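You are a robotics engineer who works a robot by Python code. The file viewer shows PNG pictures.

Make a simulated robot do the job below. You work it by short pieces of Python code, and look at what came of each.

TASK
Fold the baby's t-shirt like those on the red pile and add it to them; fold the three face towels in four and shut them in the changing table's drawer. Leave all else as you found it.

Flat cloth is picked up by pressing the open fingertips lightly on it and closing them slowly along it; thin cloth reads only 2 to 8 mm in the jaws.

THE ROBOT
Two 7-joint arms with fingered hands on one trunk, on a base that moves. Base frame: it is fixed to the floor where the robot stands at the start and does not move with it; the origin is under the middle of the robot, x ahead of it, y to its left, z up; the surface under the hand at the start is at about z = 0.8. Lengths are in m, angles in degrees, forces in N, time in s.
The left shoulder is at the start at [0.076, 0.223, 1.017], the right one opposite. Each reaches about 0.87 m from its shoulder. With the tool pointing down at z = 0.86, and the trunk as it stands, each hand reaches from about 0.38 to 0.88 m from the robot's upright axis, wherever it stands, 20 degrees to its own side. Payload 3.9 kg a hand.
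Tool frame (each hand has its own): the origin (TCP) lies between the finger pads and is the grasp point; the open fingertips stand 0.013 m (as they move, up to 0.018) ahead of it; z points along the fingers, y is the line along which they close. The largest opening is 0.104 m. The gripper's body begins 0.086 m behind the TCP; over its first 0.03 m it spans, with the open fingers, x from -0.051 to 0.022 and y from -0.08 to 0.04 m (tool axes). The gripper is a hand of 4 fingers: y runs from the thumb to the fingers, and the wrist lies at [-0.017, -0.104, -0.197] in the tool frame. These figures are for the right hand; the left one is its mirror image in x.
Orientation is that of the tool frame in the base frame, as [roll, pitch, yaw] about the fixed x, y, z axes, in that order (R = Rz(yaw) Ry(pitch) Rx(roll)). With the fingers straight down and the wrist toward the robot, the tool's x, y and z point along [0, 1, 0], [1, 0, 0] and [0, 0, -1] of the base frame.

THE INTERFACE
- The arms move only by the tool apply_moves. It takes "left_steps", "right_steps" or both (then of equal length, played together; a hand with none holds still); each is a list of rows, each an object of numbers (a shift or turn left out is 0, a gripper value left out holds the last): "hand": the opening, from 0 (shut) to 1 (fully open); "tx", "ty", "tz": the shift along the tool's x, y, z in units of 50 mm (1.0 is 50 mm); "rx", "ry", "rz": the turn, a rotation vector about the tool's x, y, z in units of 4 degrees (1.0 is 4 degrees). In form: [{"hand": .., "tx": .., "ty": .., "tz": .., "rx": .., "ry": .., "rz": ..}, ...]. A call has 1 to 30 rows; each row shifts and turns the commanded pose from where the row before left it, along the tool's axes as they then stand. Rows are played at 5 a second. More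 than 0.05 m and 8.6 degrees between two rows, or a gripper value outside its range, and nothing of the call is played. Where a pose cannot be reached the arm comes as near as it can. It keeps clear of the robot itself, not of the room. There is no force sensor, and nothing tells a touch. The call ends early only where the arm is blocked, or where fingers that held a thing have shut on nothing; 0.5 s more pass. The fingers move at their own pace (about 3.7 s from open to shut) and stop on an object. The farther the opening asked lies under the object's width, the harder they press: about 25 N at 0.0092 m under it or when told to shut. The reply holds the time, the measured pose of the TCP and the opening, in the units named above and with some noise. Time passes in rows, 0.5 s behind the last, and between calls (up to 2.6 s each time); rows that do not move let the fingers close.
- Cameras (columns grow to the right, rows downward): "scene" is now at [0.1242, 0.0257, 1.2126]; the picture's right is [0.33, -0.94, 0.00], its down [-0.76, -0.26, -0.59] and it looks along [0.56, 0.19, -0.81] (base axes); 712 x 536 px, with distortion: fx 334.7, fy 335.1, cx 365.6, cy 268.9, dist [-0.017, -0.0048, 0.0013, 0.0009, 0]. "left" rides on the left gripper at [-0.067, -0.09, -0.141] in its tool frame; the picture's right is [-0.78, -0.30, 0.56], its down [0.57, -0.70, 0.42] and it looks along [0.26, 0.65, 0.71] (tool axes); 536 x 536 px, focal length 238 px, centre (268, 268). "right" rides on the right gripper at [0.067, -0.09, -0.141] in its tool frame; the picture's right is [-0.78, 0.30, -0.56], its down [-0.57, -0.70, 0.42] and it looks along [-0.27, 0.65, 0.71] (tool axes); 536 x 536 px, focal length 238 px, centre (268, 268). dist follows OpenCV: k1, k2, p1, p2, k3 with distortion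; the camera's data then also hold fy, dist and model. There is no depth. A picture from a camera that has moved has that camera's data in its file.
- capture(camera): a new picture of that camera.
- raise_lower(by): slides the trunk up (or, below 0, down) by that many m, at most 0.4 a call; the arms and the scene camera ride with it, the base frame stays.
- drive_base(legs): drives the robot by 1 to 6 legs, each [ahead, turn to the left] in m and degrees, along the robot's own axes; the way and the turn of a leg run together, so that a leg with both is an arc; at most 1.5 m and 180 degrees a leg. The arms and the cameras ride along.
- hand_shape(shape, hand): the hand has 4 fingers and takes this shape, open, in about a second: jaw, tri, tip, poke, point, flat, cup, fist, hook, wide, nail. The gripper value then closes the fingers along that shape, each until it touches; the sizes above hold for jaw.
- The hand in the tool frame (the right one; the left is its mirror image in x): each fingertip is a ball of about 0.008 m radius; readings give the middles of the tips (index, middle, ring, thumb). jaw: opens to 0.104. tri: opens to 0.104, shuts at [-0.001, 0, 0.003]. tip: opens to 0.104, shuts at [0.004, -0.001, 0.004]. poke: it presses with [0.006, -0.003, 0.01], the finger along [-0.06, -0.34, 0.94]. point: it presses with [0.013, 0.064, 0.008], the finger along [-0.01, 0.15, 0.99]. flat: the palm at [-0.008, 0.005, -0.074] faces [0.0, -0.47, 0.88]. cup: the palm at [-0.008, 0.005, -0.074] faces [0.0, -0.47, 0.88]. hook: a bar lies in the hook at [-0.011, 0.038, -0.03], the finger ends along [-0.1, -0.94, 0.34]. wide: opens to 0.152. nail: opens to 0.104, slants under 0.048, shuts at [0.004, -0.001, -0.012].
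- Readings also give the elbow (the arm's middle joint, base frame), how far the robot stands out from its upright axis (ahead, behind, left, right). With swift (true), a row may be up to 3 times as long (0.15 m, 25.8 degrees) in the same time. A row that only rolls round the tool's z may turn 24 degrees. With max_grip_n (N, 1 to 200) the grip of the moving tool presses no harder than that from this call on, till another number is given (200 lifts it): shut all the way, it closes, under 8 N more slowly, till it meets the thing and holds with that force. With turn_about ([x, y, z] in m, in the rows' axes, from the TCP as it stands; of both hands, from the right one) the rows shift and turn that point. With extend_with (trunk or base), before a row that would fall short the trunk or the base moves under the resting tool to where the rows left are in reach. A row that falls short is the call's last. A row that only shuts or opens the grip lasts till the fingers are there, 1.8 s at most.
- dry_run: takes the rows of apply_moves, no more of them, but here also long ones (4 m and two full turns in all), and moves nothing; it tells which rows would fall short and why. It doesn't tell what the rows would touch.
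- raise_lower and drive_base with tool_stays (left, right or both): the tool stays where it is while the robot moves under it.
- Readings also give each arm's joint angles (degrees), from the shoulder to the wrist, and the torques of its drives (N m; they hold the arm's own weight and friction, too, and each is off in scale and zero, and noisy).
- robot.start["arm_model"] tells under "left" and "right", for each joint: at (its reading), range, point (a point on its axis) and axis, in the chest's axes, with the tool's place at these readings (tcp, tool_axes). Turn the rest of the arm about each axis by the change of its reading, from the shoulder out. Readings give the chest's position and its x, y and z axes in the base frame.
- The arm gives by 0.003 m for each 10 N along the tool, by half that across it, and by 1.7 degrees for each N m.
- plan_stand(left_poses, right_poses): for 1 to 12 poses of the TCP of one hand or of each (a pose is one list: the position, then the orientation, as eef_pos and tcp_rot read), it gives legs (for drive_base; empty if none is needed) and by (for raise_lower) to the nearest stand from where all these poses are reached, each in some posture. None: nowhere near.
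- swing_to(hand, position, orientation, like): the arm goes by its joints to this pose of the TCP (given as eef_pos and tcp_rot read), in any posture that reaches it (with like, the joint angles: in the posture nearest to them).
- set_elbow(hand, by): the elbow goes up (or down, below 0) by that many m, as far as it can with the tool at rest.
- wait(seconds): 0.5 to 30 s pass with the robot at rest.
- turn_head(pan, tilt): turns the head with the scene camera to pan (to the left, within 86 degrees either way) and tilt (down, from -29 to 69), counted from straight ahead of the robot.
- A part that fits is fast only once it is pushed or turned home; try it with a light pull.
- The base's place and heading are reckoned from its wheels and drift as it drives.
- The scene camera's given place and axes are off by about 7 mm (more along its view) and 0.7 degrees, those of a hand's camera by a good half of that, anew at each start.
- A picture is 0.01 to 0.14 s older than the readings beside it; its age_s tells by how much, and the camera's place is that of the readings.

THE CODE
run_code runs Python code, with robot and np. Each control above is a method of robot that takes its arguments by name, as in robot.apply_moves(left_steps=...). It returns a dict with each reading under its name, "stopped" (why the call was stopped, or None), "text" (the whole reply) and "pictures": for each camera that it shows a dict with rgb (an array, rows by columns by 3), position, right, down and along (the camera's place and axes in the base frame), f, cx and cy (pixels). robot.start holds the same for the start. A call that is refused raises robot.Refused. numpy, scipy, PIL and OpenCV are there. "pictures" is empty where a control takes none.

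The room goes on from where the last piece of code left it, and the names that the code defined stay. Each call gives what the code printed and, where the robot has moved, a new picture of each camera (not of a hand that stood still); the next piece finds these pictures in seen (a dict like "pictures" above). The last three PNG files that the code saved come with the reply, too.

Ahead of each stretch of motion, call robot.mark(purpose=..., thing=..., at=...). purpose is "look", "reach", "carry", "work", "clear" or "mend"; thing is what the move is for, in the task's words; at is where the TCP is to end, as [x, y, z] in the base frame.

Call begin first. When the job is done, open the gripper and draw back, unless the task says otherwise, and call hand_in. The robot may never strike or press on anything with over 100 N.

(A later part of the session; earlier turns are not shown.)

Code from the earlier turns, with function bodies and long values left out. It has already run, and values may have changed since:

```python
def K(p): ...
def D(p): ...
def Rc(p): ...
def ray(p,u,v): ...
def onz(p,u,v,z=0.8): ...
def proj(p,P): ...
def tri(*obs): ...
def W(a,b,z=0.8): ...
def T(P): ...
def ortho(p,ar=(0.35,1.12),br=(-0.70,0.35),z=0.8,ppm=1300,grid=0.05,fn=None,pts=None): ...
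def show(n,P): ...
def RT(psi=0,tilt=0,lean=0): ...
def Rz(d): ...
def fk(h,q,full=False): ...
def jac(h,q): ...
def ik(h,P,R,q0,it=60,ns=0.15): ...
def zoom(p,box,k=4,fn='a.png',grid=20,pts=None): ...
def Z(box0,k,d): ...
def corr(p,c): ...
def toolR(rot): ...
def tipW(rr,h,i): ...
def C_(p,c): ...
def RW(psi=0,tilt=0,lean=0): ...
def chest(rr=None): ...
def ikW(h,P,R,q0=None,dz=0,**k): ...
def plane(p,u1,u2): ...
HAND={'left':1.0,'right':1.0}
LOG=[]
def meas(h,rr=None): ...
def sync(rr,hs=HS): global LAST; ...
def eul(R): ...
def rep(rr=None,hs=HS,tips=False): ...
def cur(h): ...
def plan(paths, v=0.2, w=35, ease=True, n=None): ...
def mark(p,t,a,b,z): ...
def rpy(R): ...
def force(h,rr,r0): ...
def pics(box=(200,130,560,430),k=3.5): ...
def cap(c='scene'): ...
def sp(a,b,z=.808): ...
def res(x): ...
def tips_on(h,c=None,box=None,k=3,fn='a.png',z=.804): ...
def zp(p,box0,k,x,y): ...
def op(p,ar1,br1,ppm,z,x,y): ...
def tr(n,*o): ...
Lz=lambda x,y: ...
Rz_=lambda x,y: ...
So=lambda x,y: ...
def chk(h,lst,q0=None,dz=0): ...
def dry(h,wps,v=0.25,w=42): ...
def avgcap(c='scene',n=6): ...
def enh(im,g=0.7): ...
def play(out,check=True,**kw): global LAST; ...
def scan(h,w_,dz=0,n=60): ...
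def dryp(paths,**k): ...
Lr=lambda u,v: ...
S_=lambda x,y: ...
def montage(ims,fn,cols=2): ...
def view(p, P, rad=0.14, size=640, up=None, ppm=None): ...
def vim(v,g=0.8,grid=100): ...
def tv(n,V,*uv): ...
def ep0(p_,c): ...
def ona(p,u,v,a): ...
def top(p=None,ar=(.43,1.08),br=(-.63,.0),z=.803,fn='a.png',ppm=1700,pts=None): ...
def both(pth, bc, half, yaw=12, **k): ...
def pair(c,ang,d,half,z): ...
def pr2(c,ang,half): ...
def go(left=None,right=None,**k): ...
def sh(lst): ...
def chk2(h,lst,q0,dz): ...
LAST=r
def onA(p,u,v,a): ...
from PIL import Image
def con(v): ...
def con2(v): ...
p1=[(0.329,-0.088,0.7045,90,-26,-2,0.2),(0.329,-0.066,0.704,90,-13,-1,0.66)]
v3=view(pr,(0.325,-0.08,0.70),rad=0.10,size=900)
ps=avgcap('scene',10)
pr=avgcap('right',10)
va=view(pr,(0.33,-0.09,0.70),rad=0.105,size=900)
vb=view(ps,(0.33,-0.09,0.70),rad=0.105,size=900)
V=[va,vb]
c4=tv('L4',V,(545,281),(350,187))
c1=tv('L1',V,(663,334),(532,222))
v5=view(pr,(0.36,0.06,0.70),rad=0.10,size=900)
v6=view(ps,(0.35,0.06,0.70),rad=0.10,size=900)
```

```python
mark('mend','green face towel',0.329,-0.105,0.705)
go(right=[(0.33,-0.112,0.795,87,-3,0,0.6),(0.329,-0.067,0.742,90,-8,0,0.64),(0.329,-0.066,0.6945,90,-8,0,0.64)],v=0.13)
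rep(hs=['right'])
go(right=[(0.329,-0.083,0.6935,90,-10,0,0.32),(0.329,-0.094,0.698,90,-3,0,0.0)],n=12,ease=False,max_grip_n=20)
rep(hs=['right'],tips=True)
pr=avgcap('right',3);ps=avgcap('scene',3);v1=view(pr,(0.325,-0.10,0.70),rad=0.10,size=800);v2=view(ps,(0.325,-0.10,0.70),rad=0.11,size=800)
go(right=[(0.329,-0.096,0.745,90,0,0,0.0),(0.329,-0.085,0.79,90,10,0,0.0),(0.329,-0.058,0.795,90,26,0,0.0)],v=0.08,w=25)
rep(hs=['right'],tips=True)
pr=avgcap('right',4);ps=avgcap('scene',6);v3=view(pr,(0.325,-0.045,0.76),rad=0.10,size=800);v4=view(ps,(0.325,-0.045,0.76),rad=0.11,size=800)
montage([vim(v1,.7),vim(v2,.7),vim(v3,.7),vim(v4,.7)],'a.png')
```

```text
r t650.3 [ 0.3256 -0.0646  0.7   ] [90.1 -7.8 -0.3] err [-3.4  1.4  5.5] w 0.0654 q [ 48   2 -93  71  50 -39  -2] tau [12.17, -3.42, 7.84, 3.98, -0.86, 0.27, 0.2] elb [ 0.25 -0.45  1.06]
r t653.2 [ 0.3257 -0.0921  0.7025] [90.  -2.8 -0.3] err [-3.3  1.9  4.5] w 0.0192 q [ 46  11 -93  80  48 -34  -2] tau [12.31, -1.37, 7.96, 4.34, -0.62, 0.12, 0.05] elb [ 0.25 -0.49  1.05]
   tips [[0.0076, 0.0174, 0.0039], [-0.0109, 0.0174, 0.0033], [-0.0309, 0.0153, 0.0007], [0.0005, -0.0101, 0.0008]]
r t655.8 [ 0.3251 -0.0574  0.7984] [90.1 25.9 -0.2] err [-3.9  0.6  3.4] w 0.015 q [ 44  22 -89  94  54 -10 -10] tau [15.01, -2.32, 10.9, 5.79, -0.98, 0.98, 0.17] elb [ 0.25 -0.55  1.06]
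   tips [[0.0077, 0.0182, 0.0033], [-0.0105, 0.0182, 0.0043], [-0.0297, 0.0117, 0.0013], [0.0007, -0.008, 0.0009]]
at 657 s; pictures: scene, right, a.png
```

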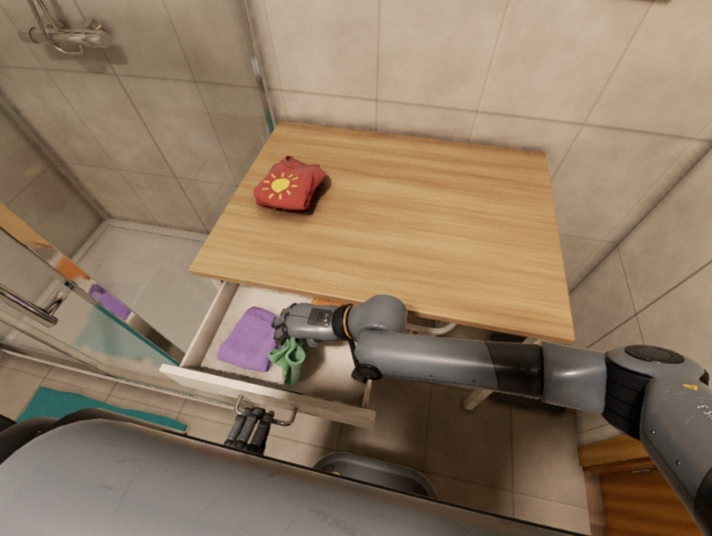

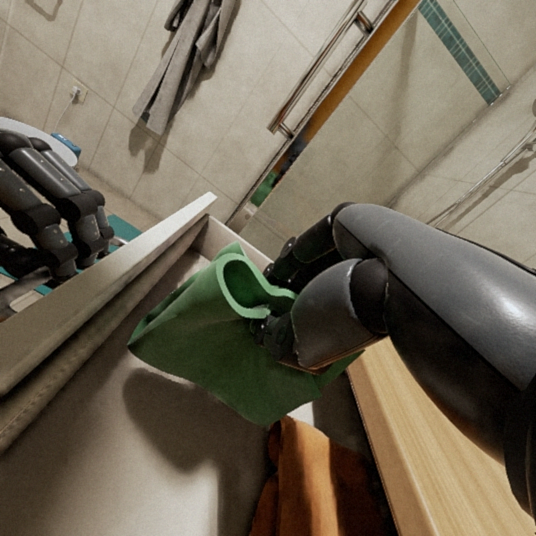

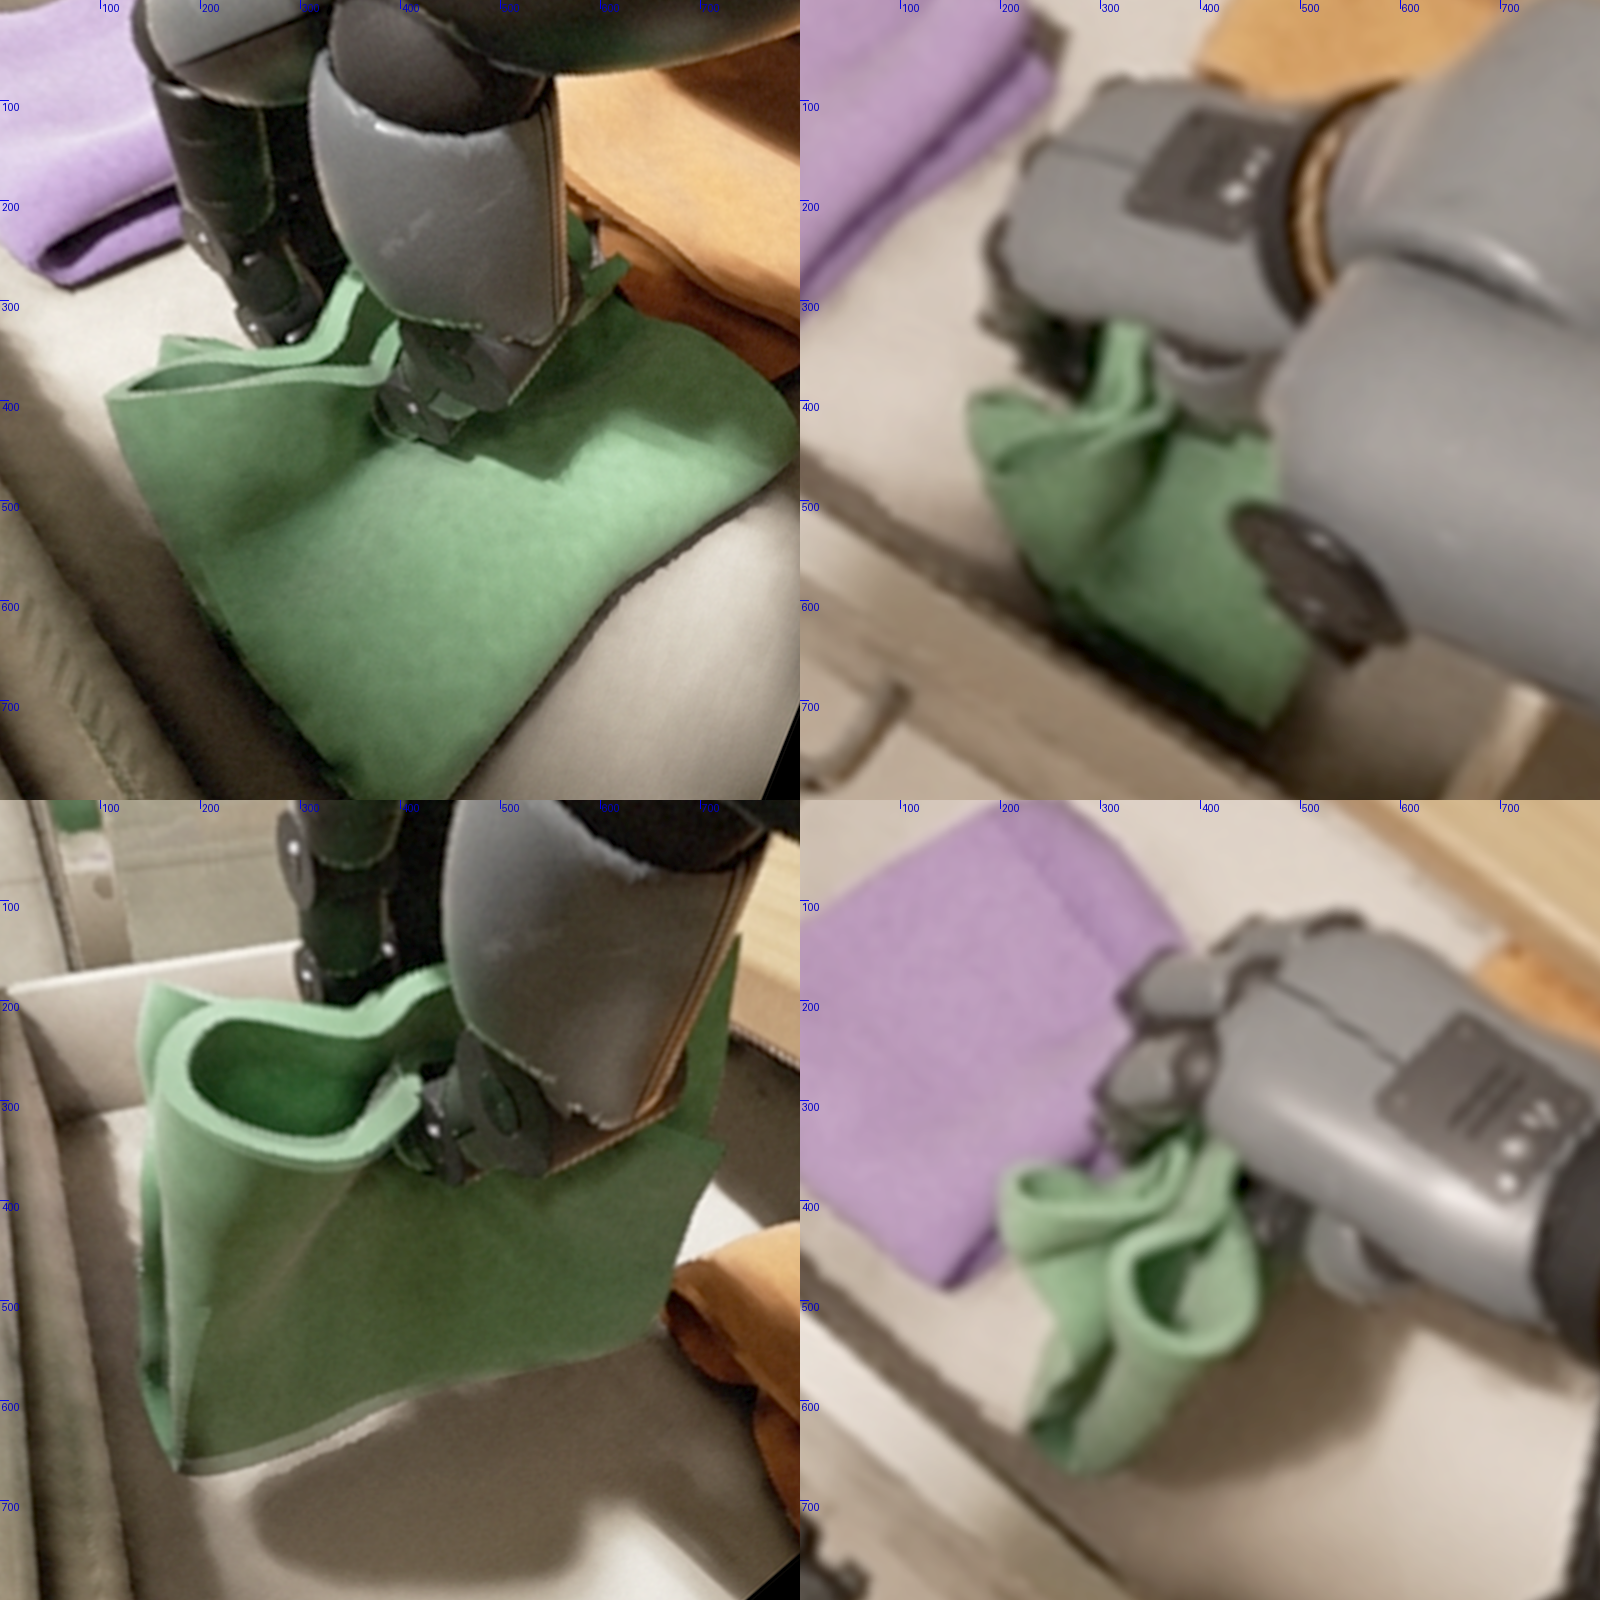

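```python
path=[(0.331,-0.058,0.772,90,28,0,0.0),(0.331,-0.072,0.745,90,27,0,0.0),(0.331,-0.093,0.72,90,18,0,0.0),(0.331,-0.108,0.7045,90,8,0,0.0)]
go(right=path,v=0.06,w=20)
rep(hs=['right'],tips=True)
pr=avgcap('right',4);ps=avgcap('scene',6);v3=view(pr,(0.325,-0.09,0.70),rad=0.10,size=800);v4=view(ps,(0.325,-0.09,0.70),rad=0.11,size=800)
montage([vim(v3,.7),vim(v4,.7)],'a.png')
top(ps,ar=(.22,.46),br=(-.24,.06),z=.695,fn='b.png',ppm=3200)
```

```text
r t659.1 [ 0.3279 -0.1055  0.7107] [90.2  8.3 -0.4] err [-3.1  2.5  6.2] w 0.0132 q [ 44  19 -93  85  50 -21  -6] tau [11.59, 0.05, 6.97, 3.51, -0.76, -0.29, 0.17] elb [ 0.25 -0.53  1.05]
   tips [[0.0081, 0.0157, 0.0037], [-0.0109, 0.0157, 0.0037], [-0.03, 0.0107, 0.0011], [-0.0002, -0.0102, 0.0015]]
at 661 s; pictures: scene, right, a.png, b.png
```

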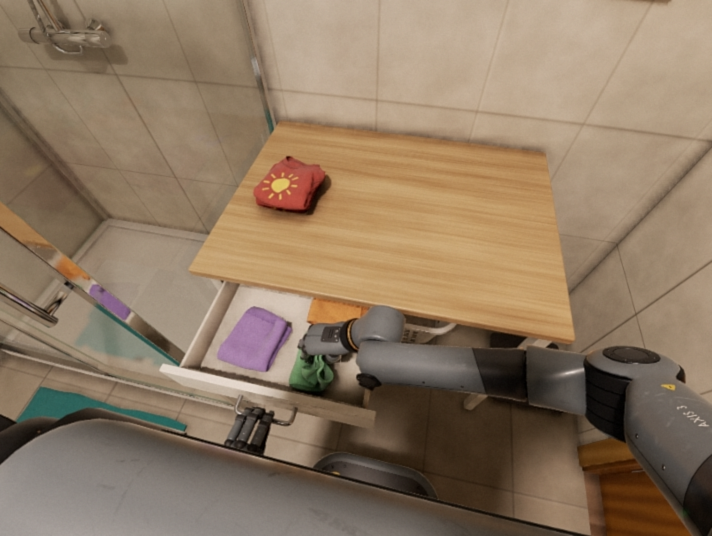

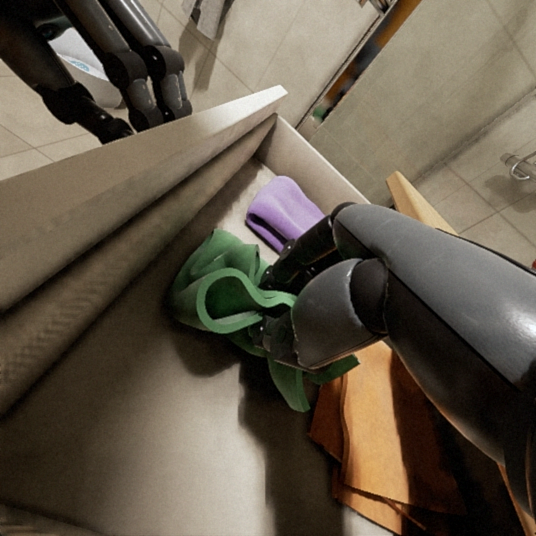

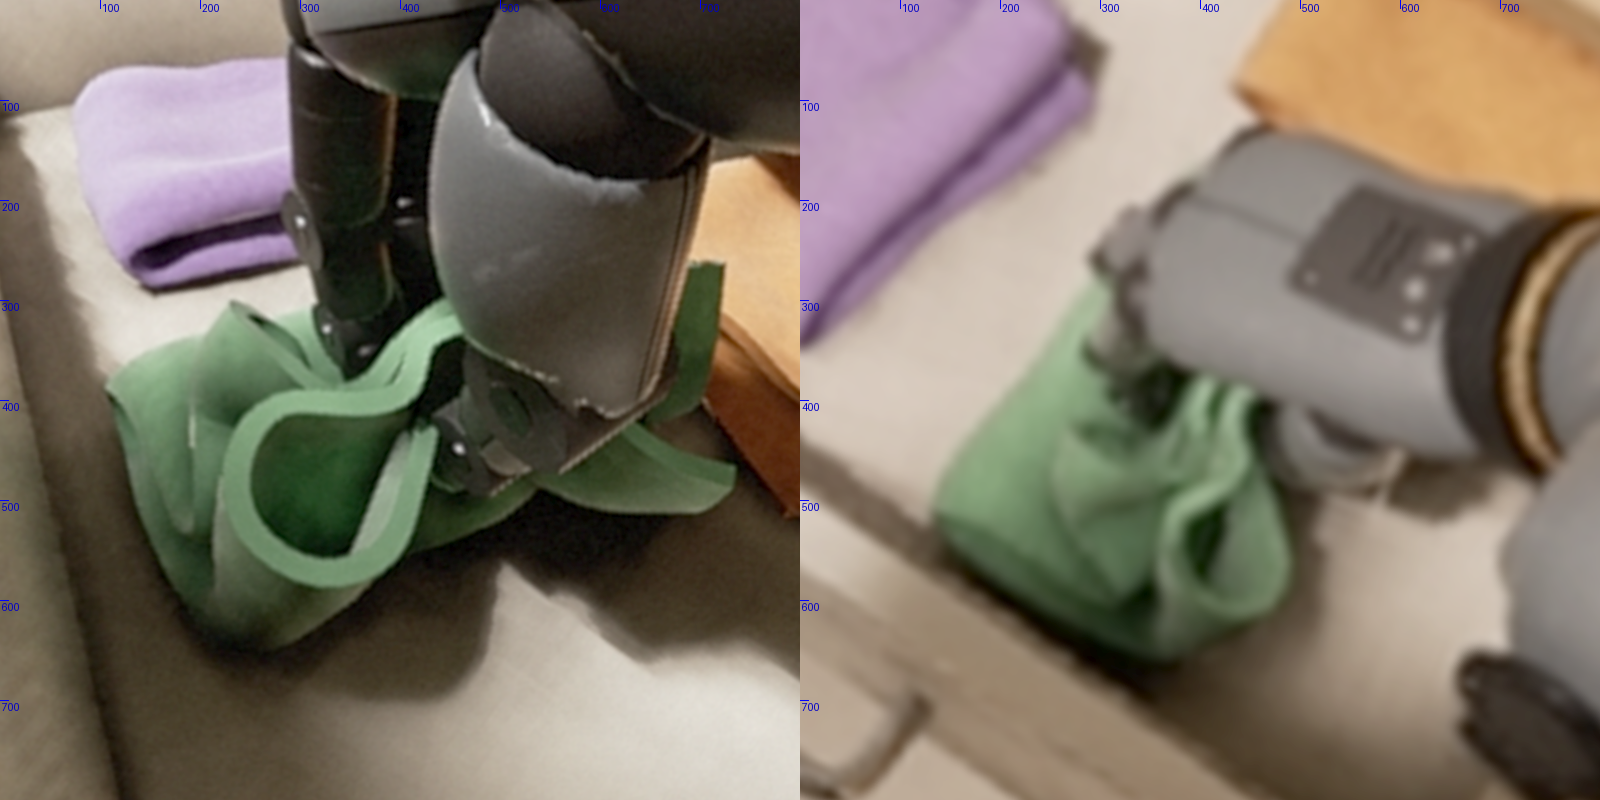

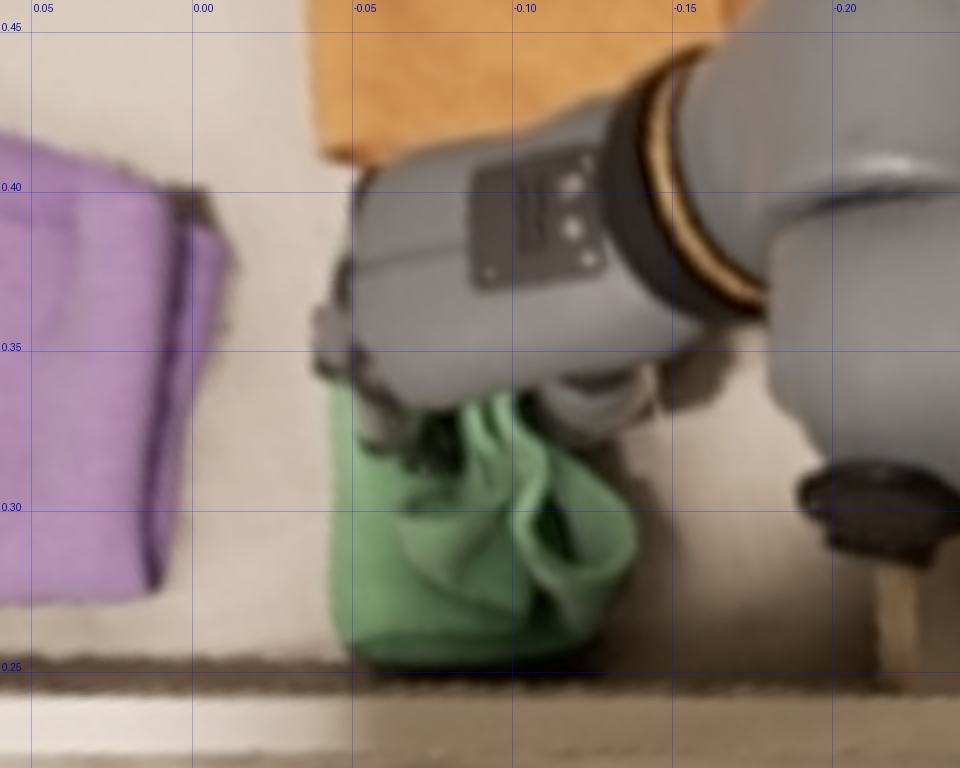

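```python
go(right=[(0.333,-0.094,0.7055,90,8,0,0.0)],n=3)
go(right=[(0.333,-0.128,0.7045,90,6,0,0.70)],n=11,ease=False)
rep(hs=['right'],tips=True)
pr=avgcap('right',4);ps=avgcap('scene',6);v3=view(pr,(0.325,-0.10,0.70),rad=0.10,size=800);v4=view(ps,(0.325,-0.10,0.70),rad=0.11,size=800)
montage([vim(v3,.7),vim(v4,.7)],'a.png')
```

```text
r t664.6 [ 0.3303 -0.1275  0.7079] [90.1  6.1 -0.3] err [-2.7  0.5  3.4] w 0.0744 q [ 45  22 -94  88  50 -22  -6] tau [14.45, -2.03, 9.94, 5.14, -0.94, 0.61, 0.15] elb [ 0.25 -0.55  1.06]
   tips [[0.0113, 0.0464, 0.0045], [-0.0111, 0.0448, 0.0041], [-0.0327, 0.0445, 0.0004], [0.0004, -0.0455, 0.0031]]
at 665 s; pictures: scene, right, a.png
```

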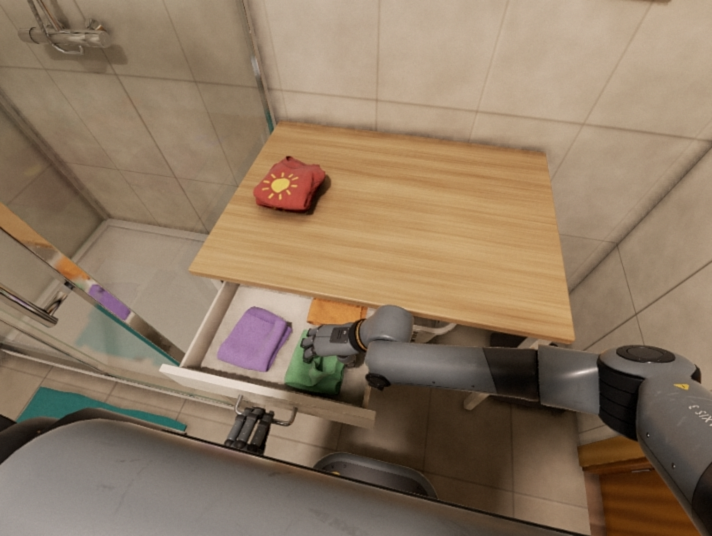

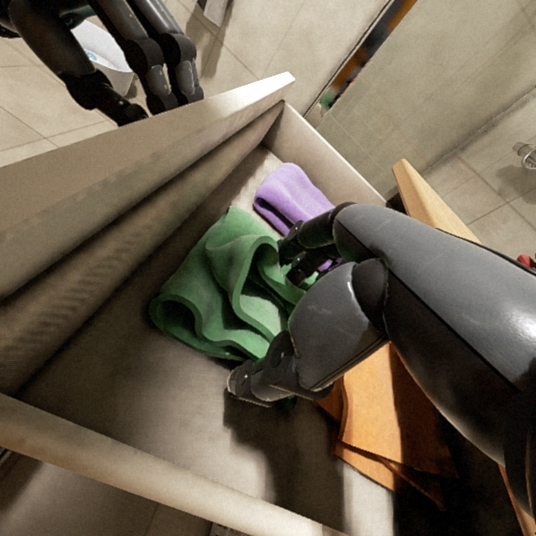

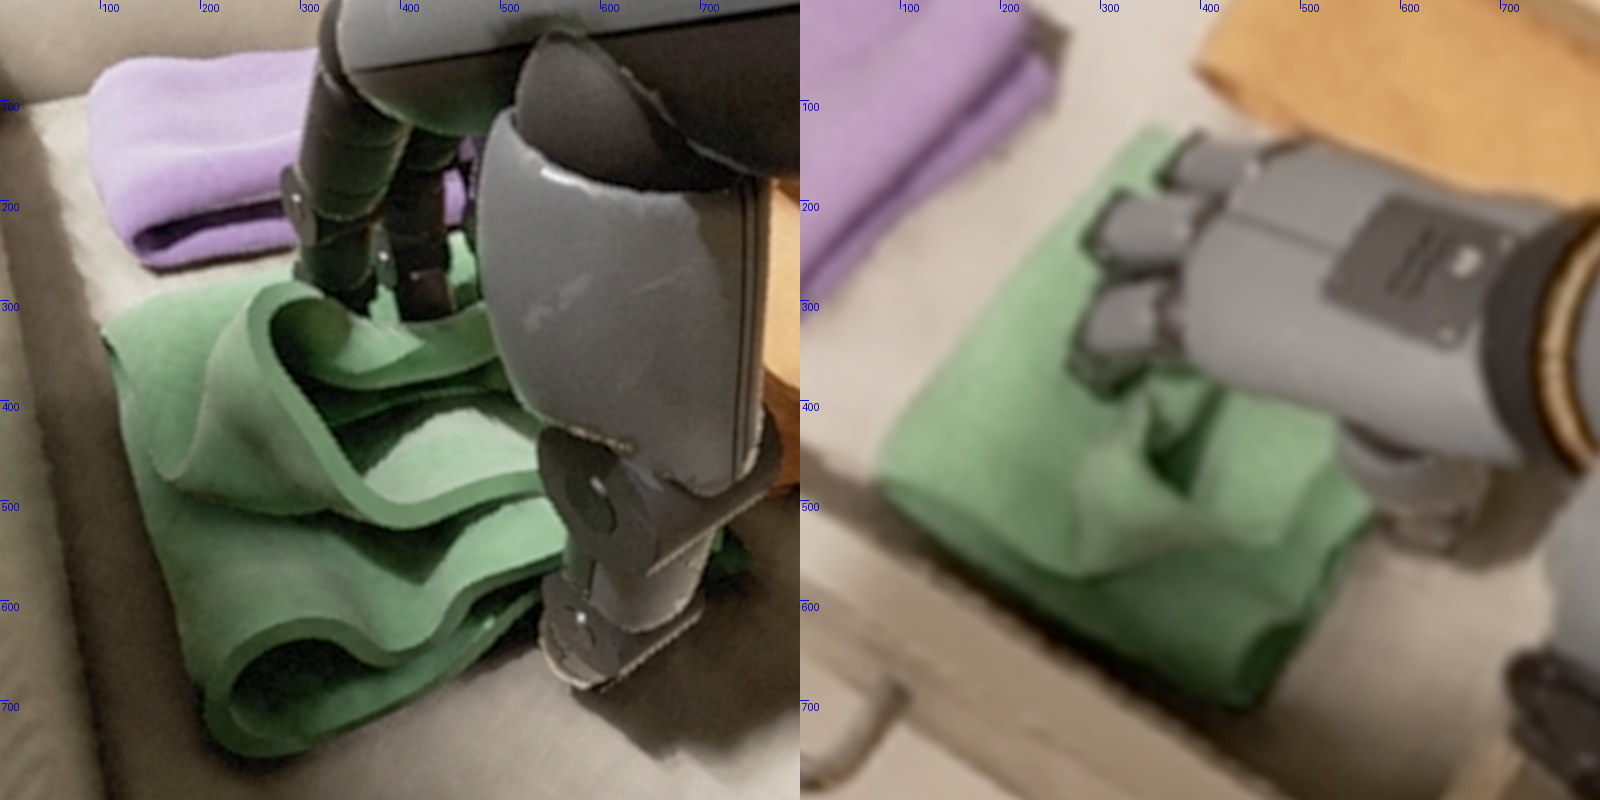

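```python
go(right=[(0.333,-0.132,0.728,90,4,0,0.68),(0.333,-0.145,0.765,90,4,0,0.6)],v=0.06)
rep(hs=['right'])
pr=avgcap('right',8);ps=avgcap('scene',8);v3=view(pr,(0.325,-0.10,0.70),rad=0.10,size=900);v4=view(ps,(0.325,-0.10,0.70),rad=0.10,size=900)
montage([vim(v3,.6),vim(v4,.7)],'a.png')
montage([enh(ortho(pr,ar=(.22,.46),br=(-.24,.02),z=.695,ppm=3200),.6),enh(ortho(ps,ar=(.22,.46),br=(-.24,.02),z=.695,ppm=3200),.7)],'b.png')
```

```text
r t666.7 [ 0.3303 -0.1438  0.7683] [90.1  4.3 -0.1] err [-2.7  1.2  3.3] w 0.0636 q [ 48  29 -90 101  48 -31  -1] tau [15.91, -0.03, 10.93, 5.42, -0.93, 0.58, 0.16] elb [ 0.26 -0.58  1.08]
at 667 s; pictures: scene, right, a.png, b.png
```

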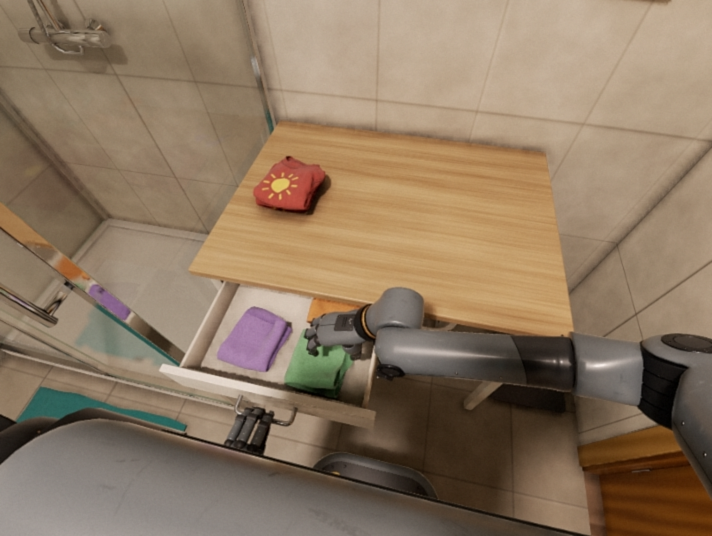

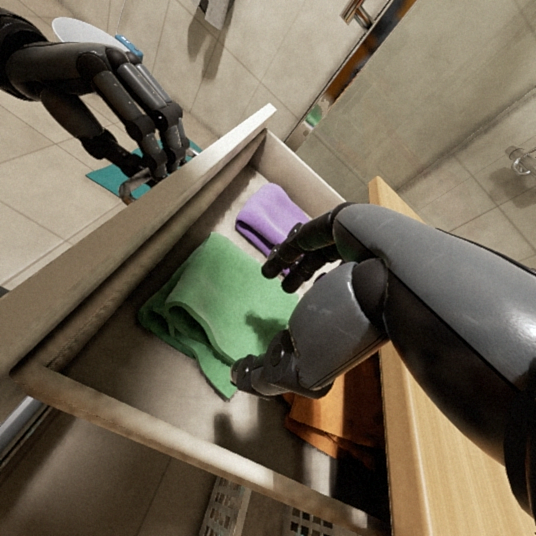

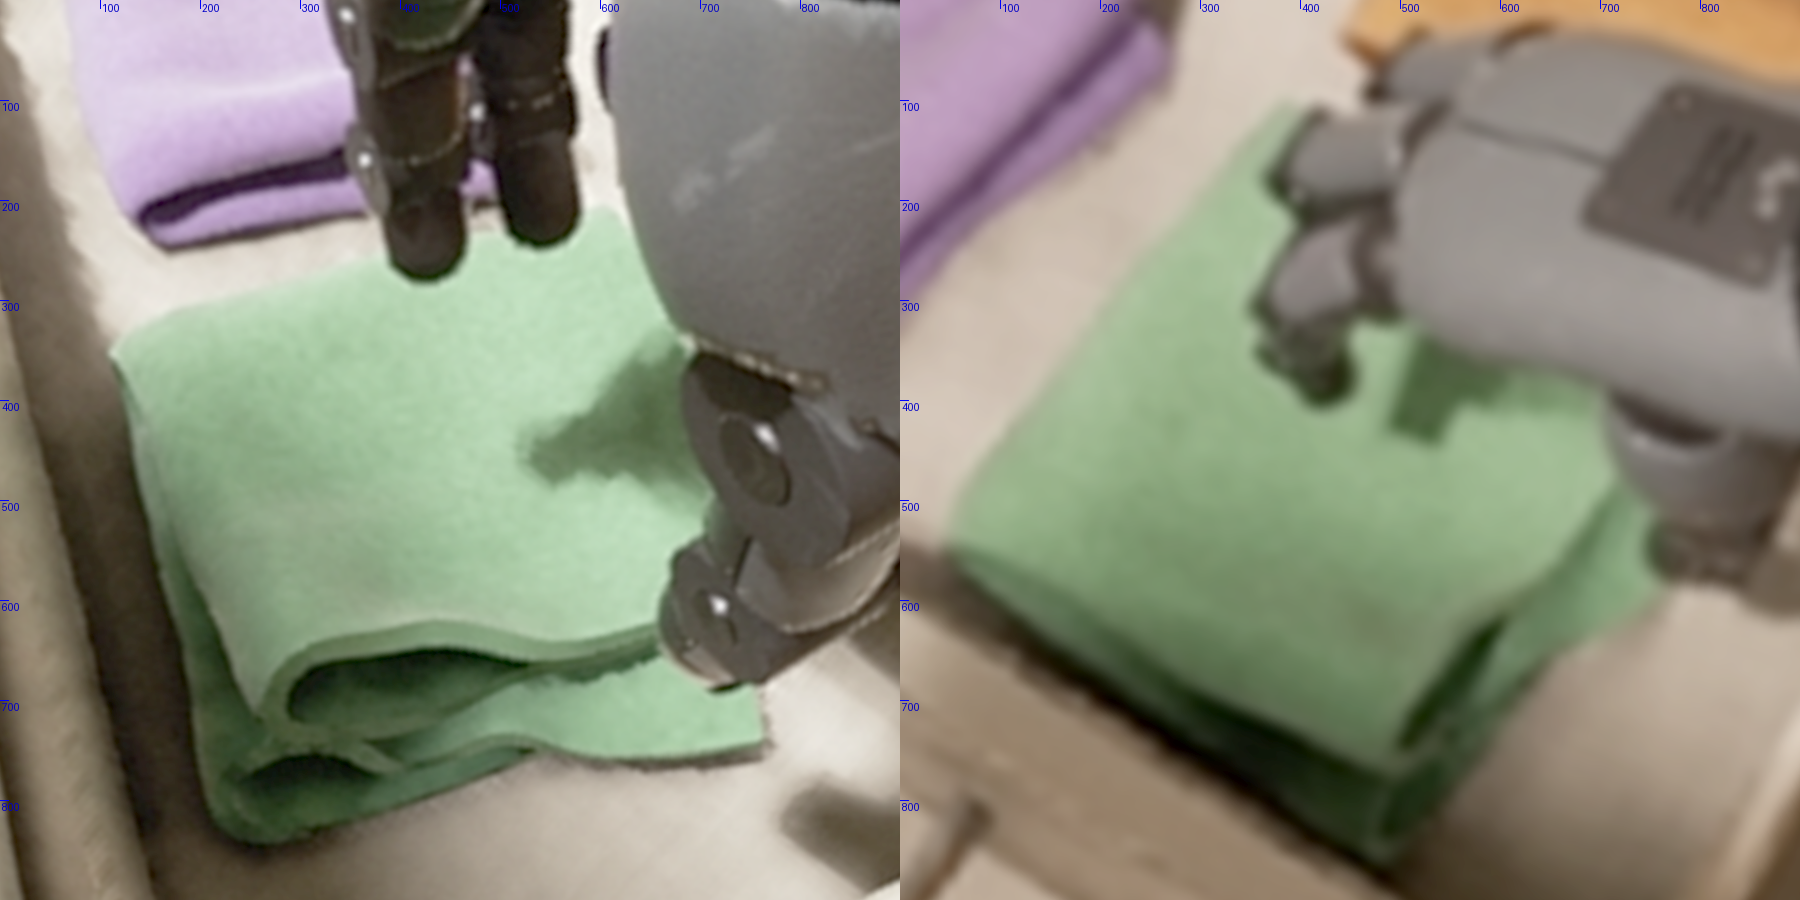

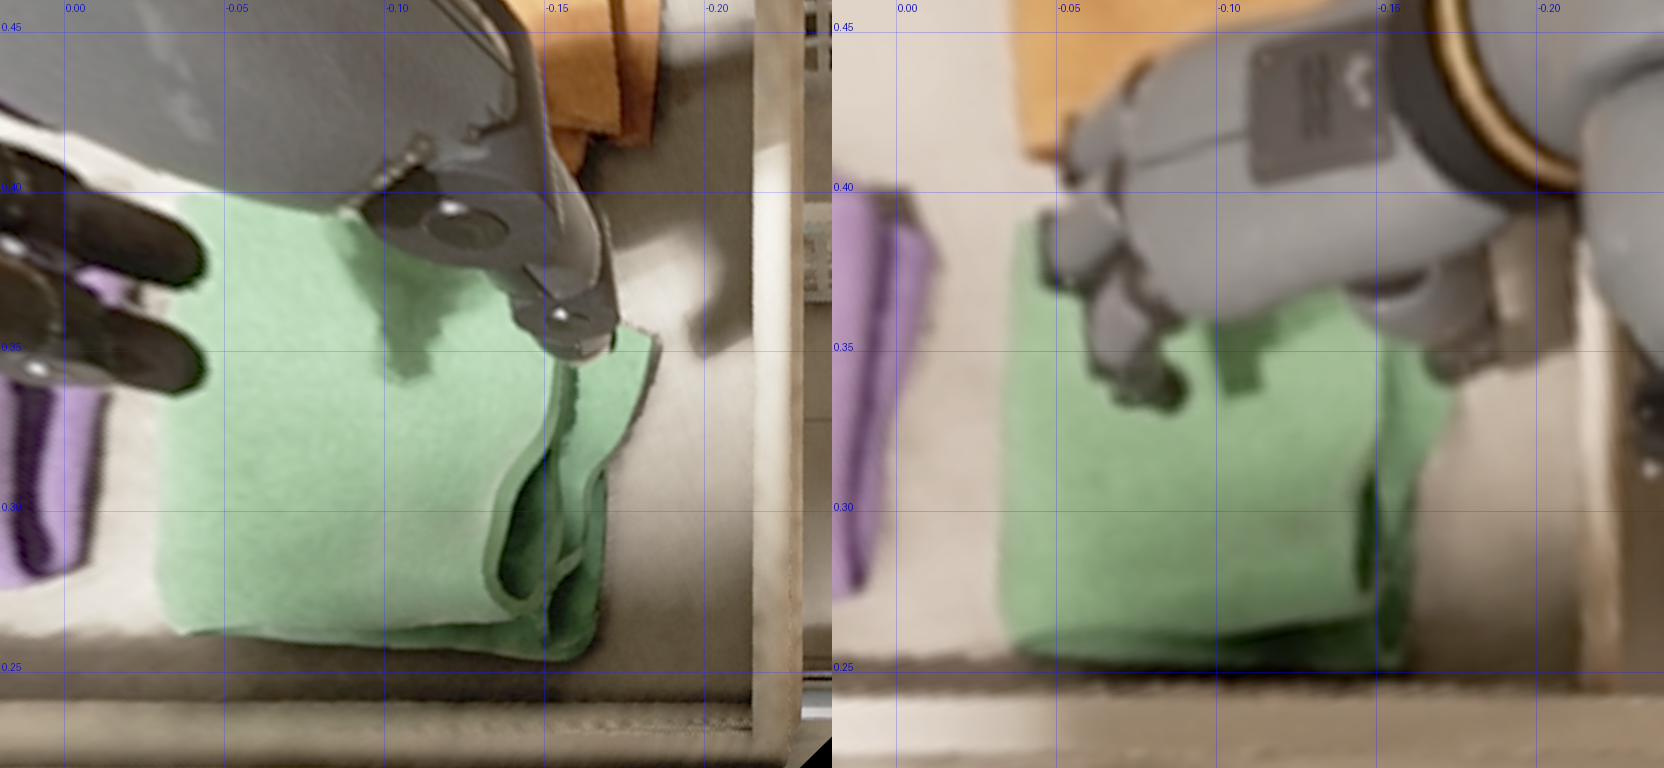

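```python
mark('clear','green face towel',0.34,-0.33,0.89)
go(right=[(0.335,-0.19,0.835,86,6,0,0.6),(0.34,-0.33,0.89,72,8,0,0.6)],v=0.16)
rep()
pr=avgcap('right',10);ps=avgcap('scene',10);va=view(pr,(0.34,-0.12,0.70),rad=0.11,size=900);vb=view(ps,(0.34,-0.12,0.70),rad=0.11,size=900)
montage([vim(va,.6),vim(vb,.7)],'a.png')
top(ps,ar=(.22,.5),br=(-.24,.2),z=.695,fn='b.png',ppm=3000)
```

```text
l t668.9 [ 0.181  -0.0269  0.717 ] [-0.1 68.3 -0.3] err [ 1.   0.1 -0.5] w 0.0096 q [-41  16 -31  68  20  83 -13] tau [-8.93, 1.81, 0.83, 4.19, -0.72, 1.85, 0.16] elb [-0.15  0.    1.03]
r t668.9 [ 0.3366 -0.3297  0.8939] [72.2  8.2 -0.1] err [-3.4  0.3  3.9] w 0.0636 q [ 37  75 -77 138  44 -27  10] tau [11.59, 3.66, 10.12, 4.76, -1.11, 0.59, 0.15] elb [ 0.16 -0.75  1.19]
at 669 s; pictures: scene, right, a.png, b.png
```

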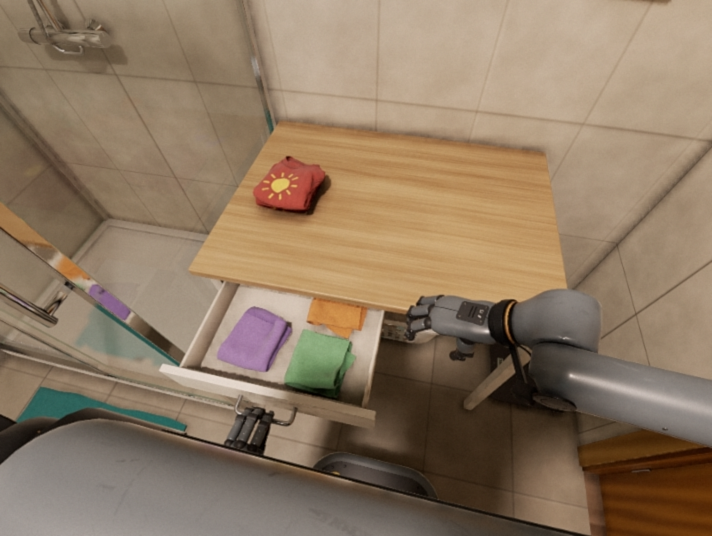

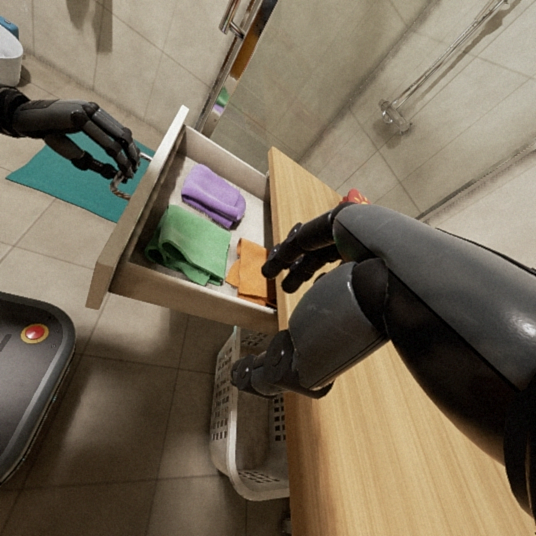

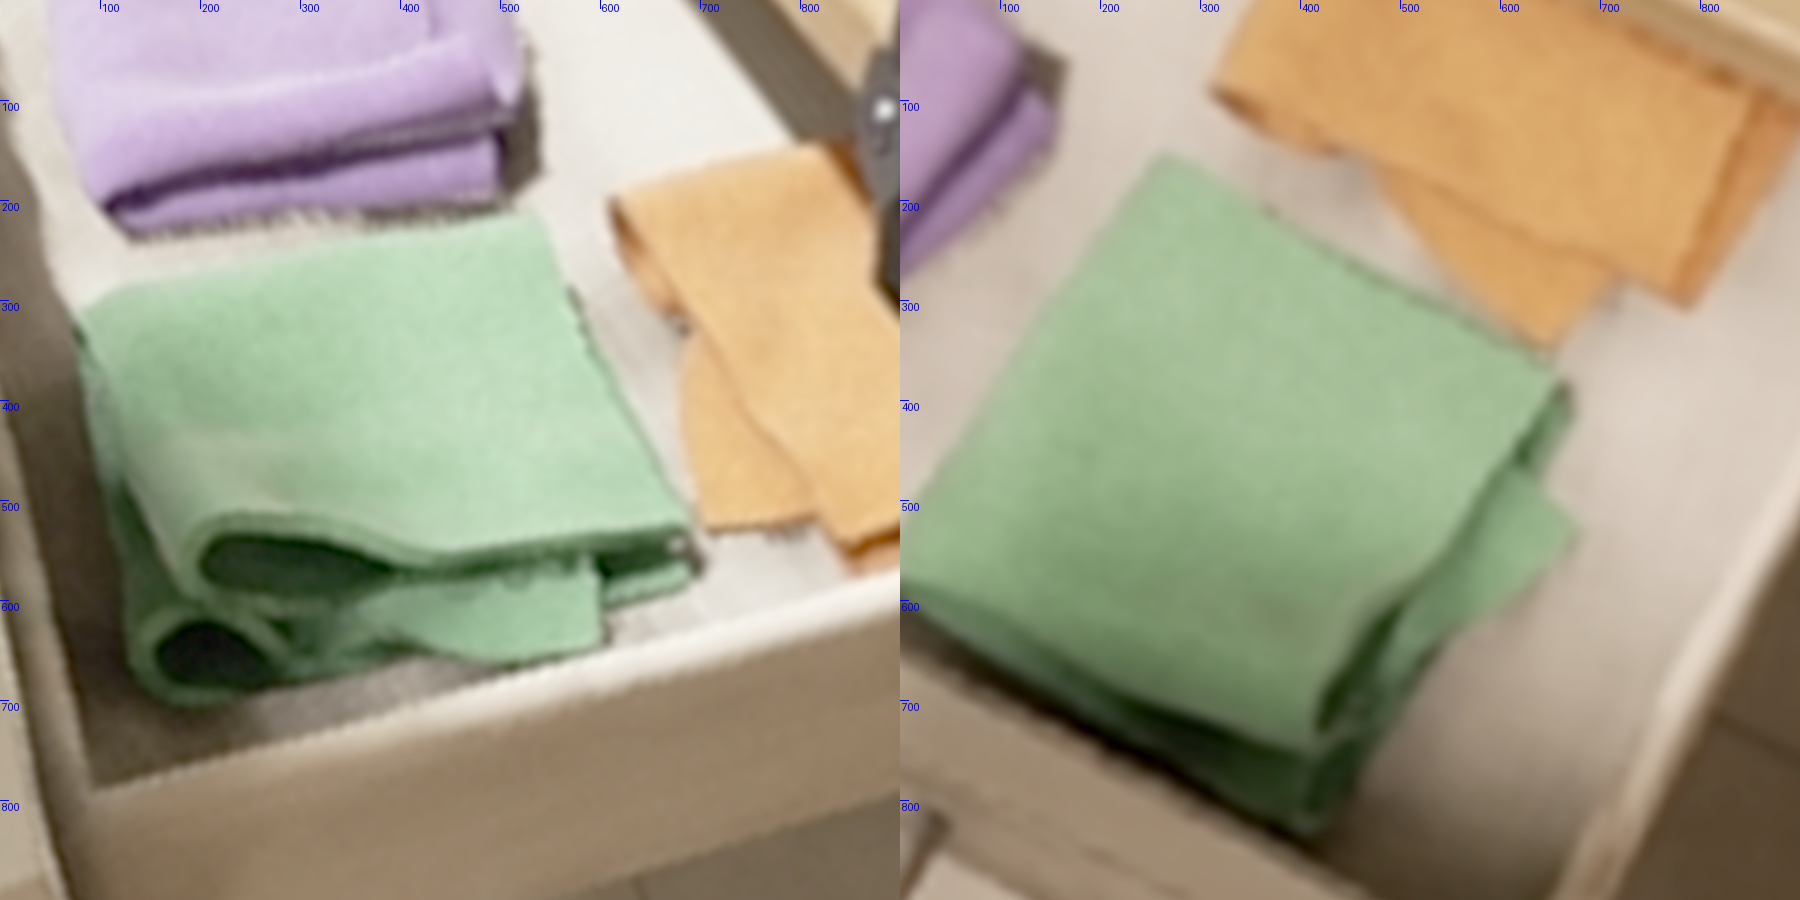

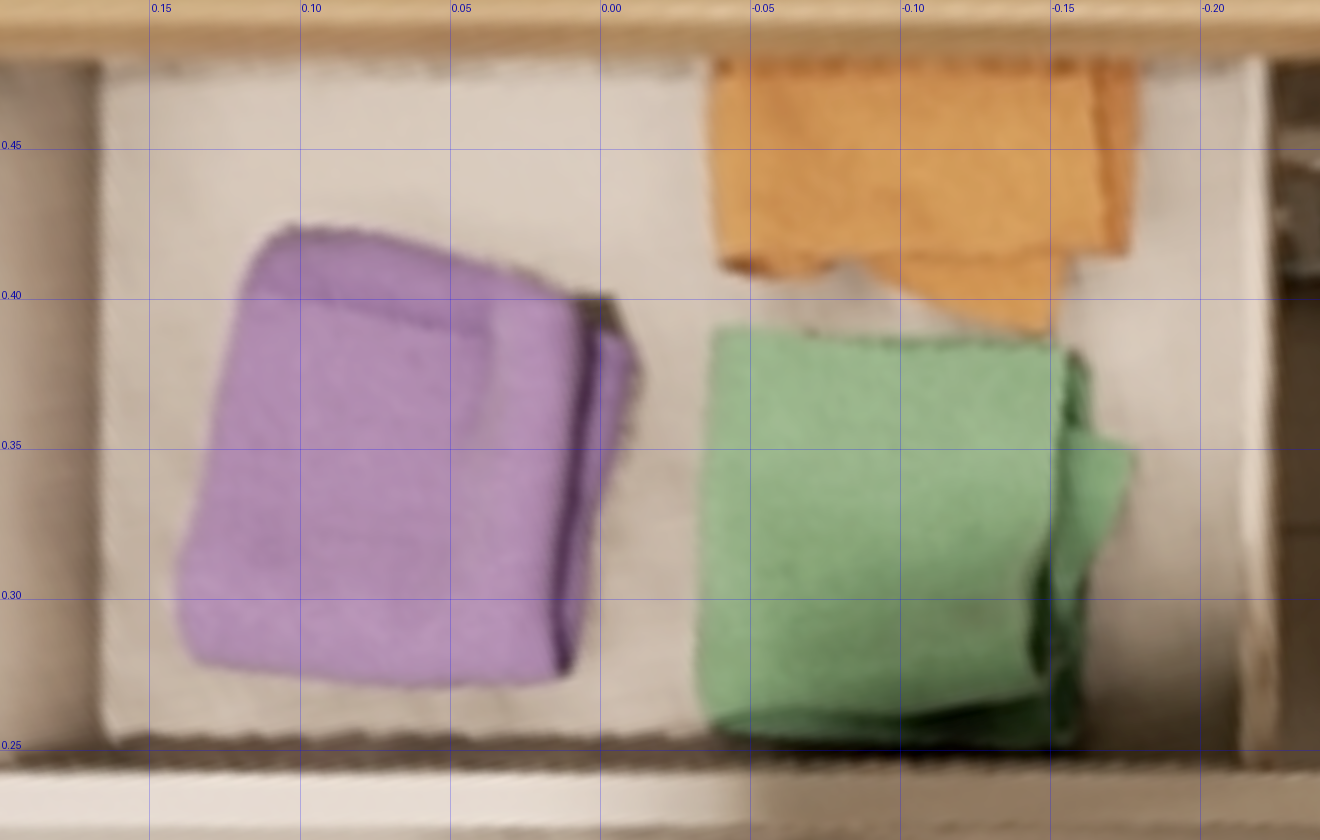

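```python
V=[va,vb];tv('top loop',V,(240,512),(455,655));tv('top corner',V,(690,525),(660,368));tv('L2 corner',V,(600,640),(680,535));tv('bottom corner',V,(688,585),(675,405))
prev=None
for r_ in LOG:
    if 400<r_['time_s']<520:
        P,R=meas('left',r_);t=T(P)
        if prev is None or np.linalg.norm(t-prev)>0.004: print(round(r_['time_s'],1),t.round(4),eul(R).round(1),r_['left_gripper_width'],np.round(r_['left_joint angles']).astype(int))
        prev=t
path=[(0.27,-0.0255,0.7175,0,71,0,None),(0.37,-0.0235,0.7178,0,77,0,None),(0.44,-0.022,0.718,0,79.5,0,None),(0.46,-0.0215,0.718,0,80,0,None)]
dryp({'left':path},v=0.1);chk('left',[p[:6] for p in path],q0=np.array(LAST['left_joint angles'],float))
print(cur('left'),HAND)
```

```text
top loop [ 0.2839 -0.1511  0.7315] [0.0019 0.0019]
top corner [ 0.3887 -0.154   0.6905] [0.0011 0.0011]
L2 corner [ 0.3543 -0.1781  0.6878] [0.0027 0.0027]
bottom corner [ 0.3873 -0.1599  0.6752] [0.001 0.001]
403.7 [ 0.6145 -0.1409  0.8338] [-11.9  35.1   0.1] 0.042 [-29   6 -24 109 -31 -10  27]
408.7 [ 0.8007 -0.2196  1.1349] [-13.8  18.    0.2] 0.0078 [ 41  12 -21 105   8 -83  25]
420.5 [ 0.8599 -0.0491  0.8421] [-6.  -1.7 -0.2] 0.0075 [ 38  24 -28  63  27 -55  19]
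432.0 [ 0.7895 -0.0786  1.0751] [-6.  11.8  0. ] 0.0078 [ 30  32 -18 110  22 -80  29]
440.0 [ 0.6443 -0.0892  0.8975] [-5.8  6.1 -0.2] 0.0078 [ -3  33 -27 124   4 -67  36]
441.5 [ 0.578  -0.0896  0.8951] [-6.1 -3.9 -0.2] 0.0075 [ -7  34 -28 133   9 -79  35]
444.3 [ 0.7319 -0.0839  0.8375] [ -6.1 -28.   -0.1] 0.0057 [ 33  24 -29  78  33 -88  24]
445.5 [ 0.7489 -0.0838  0.8296] [ -6.1 -28.   -0.2] 0.0027 [ 36  23 -30  71  34 -85  23]
450.2 [ 0.8    -0.0494  0.9501] [-7.7  5.9 -0.3] 0.0423 [ 25  34 -22  98  25 -66  26]
454.2 [ 0.7112 -0.0543  0.8178] [-89.9   4.3   0.1] 0.0459 [ 31  39 -28  72  88 -77 -77]
456.5 [ 0.7115 -0.0597  0.8181] [-90.3   8.3   0.3] 0.0132 [ 31  38 -26  70  91 -78 -80]
458.5 [ 0.7116 -0.1354  0.8982] [-89.7  -6.1   5.3] 0.0072 [ 34  40 -34  95  73 -77 -52]
461.2 [ 0.7113 -0.2454  0.8417] [-89.7 -33.7   6.1] 0.0063 [ 51  18 -59  75  50 -82 -34]
462.3 [ 0.7051 -0.2621  0.839 ] [-89.7 -33.7   6.1] 0.006 [ 51  16 -60  74  49 -82 -33]
467.9 [ 0.6602 -0.1697  0.9503] [-22.    6.3  -0.2] 0.0453 [  9  29 -31 125  15 -74  25]
476.9 [ 0.3733 -0.0207  0.7268] [ 0.2 75.4 -0.4] 0.0327 [-17   9 -22  56  19  76 -10]
478.9 [ 0.4514 -0.0278  0.7183] [-0.  80.2 -0. ] 0.0231 [ 11   4 -34  17  37  93  -7]
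483.8 [ 0.2609 -0.0268  0.7176] [ 0.1 73.5 -0.4] 0.0084 [-30  13 -29  62  21  83 -12]
485.3 [ 0.2215 -0.0268  0.718 ] [ 0.1 70.9 -0.3] 0.0081 [-35  15 -30  66  21  83 -13]
486.9 [ 0.1809 -0.0272  0.718 ] [-0.6 68.6  0.3] 0.0078 [-40  16 -31  68  20  84 -13]
16 every row is in reach
l (0.27, -0.0255, 0.7175, 0, 71, 0) [-30.  18. -34.  68.  29.  79. -17.] 0.0 36 elb [-0.1   0.02  1.  ] wr [ 0.05 -0.01  0.68]
l (0.37, -0.0235, 0.7178, 0, 77, 0) [-13.  15. -35.  54.  33.  82. -15.] 0.0 33 elb [-0.01  0.01  0.97] wr [ 0.15 -0.01  0.66]
l (0.44, -0.022, 0.718, 0, 79.5, 0) [  3.  11. -39.  36.  41.  87. -12.] 0.0 28 elb [ 0.07 -0.01  0.97] wr [ 0.23 -0.01  0.65]
l (0.46, -0.0215, 0.718, 0, 80, 0) [ 10.  10. -49.  27.  52.  91. -11.] 0.0 24 elb [ 0.11 -0.02  0.97] wr [ 0.25 -0.    0.65]
[np.float64(0.18), np.float64(-0.027), np.float64(0.7175), np.float64(-7.835656253042832e-16), np.float64(68.0), np.float64(2.5142231725673924e-16), 0.0] {'left': 0.0, 'right': 0.6}
at 669 s; pictures: scene
```

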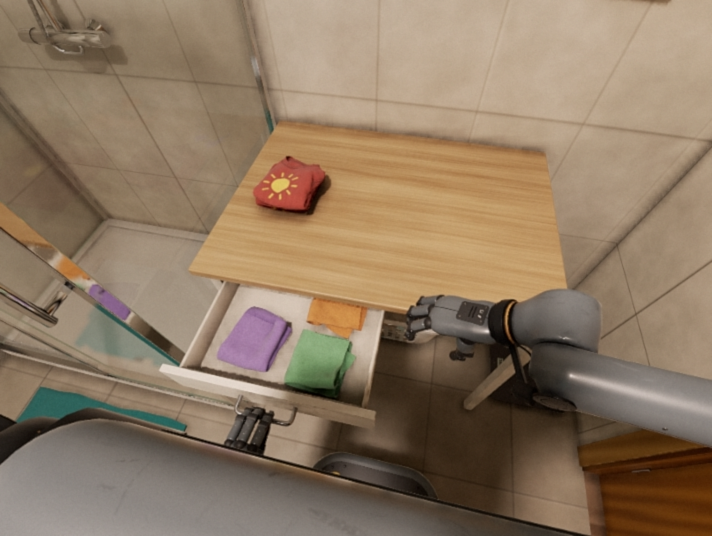

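```python
mark('work','drawer',0.456,-0.027,0.718)
path=[(0.26,-0.027,0.7175,0,73,0,None),(0.36,-0.027,0.7178,0,77,0,None),(0.425,-0.027,0.718,0,79.3,0,None)]
dryp({'left':path+[(0.459,-0.027,0.718,0,80,0,None)]},v=0.1)
go(left=path,v=0.09)
rep(hs=['left'],tips=True)
pl=avgcap('left',3);pr=avgcap('right',3)
montage([Image.fromarray(pl['rgb']).resize((800,800)),Image.fromarray(pr['rgb']).resize((800,800))],'a.png')
```

```text
15 every row is in reach
l t672.4 [ 0.4169 -0.0265  0.7165] [ 1.1 79.2 -1.1] err [-8.1  0.5 -1.5] w 0.0039 q [ -3   8 -28  38  28  85 -10] tau [18.15, 0.44, 4.0, 9.1, -0.9, 1.7, 0.02] elb [ 0.05 -0.02  0.96]
   tips [[-0.007, 0.0006, 0.0003], [0.0114, 0.003, 0.0006], [0.0297, 0.0024, -0.0022], [0.0022, -0.0058, 0.0007]]
at 672 s; pictures: scene, left, a.png
```

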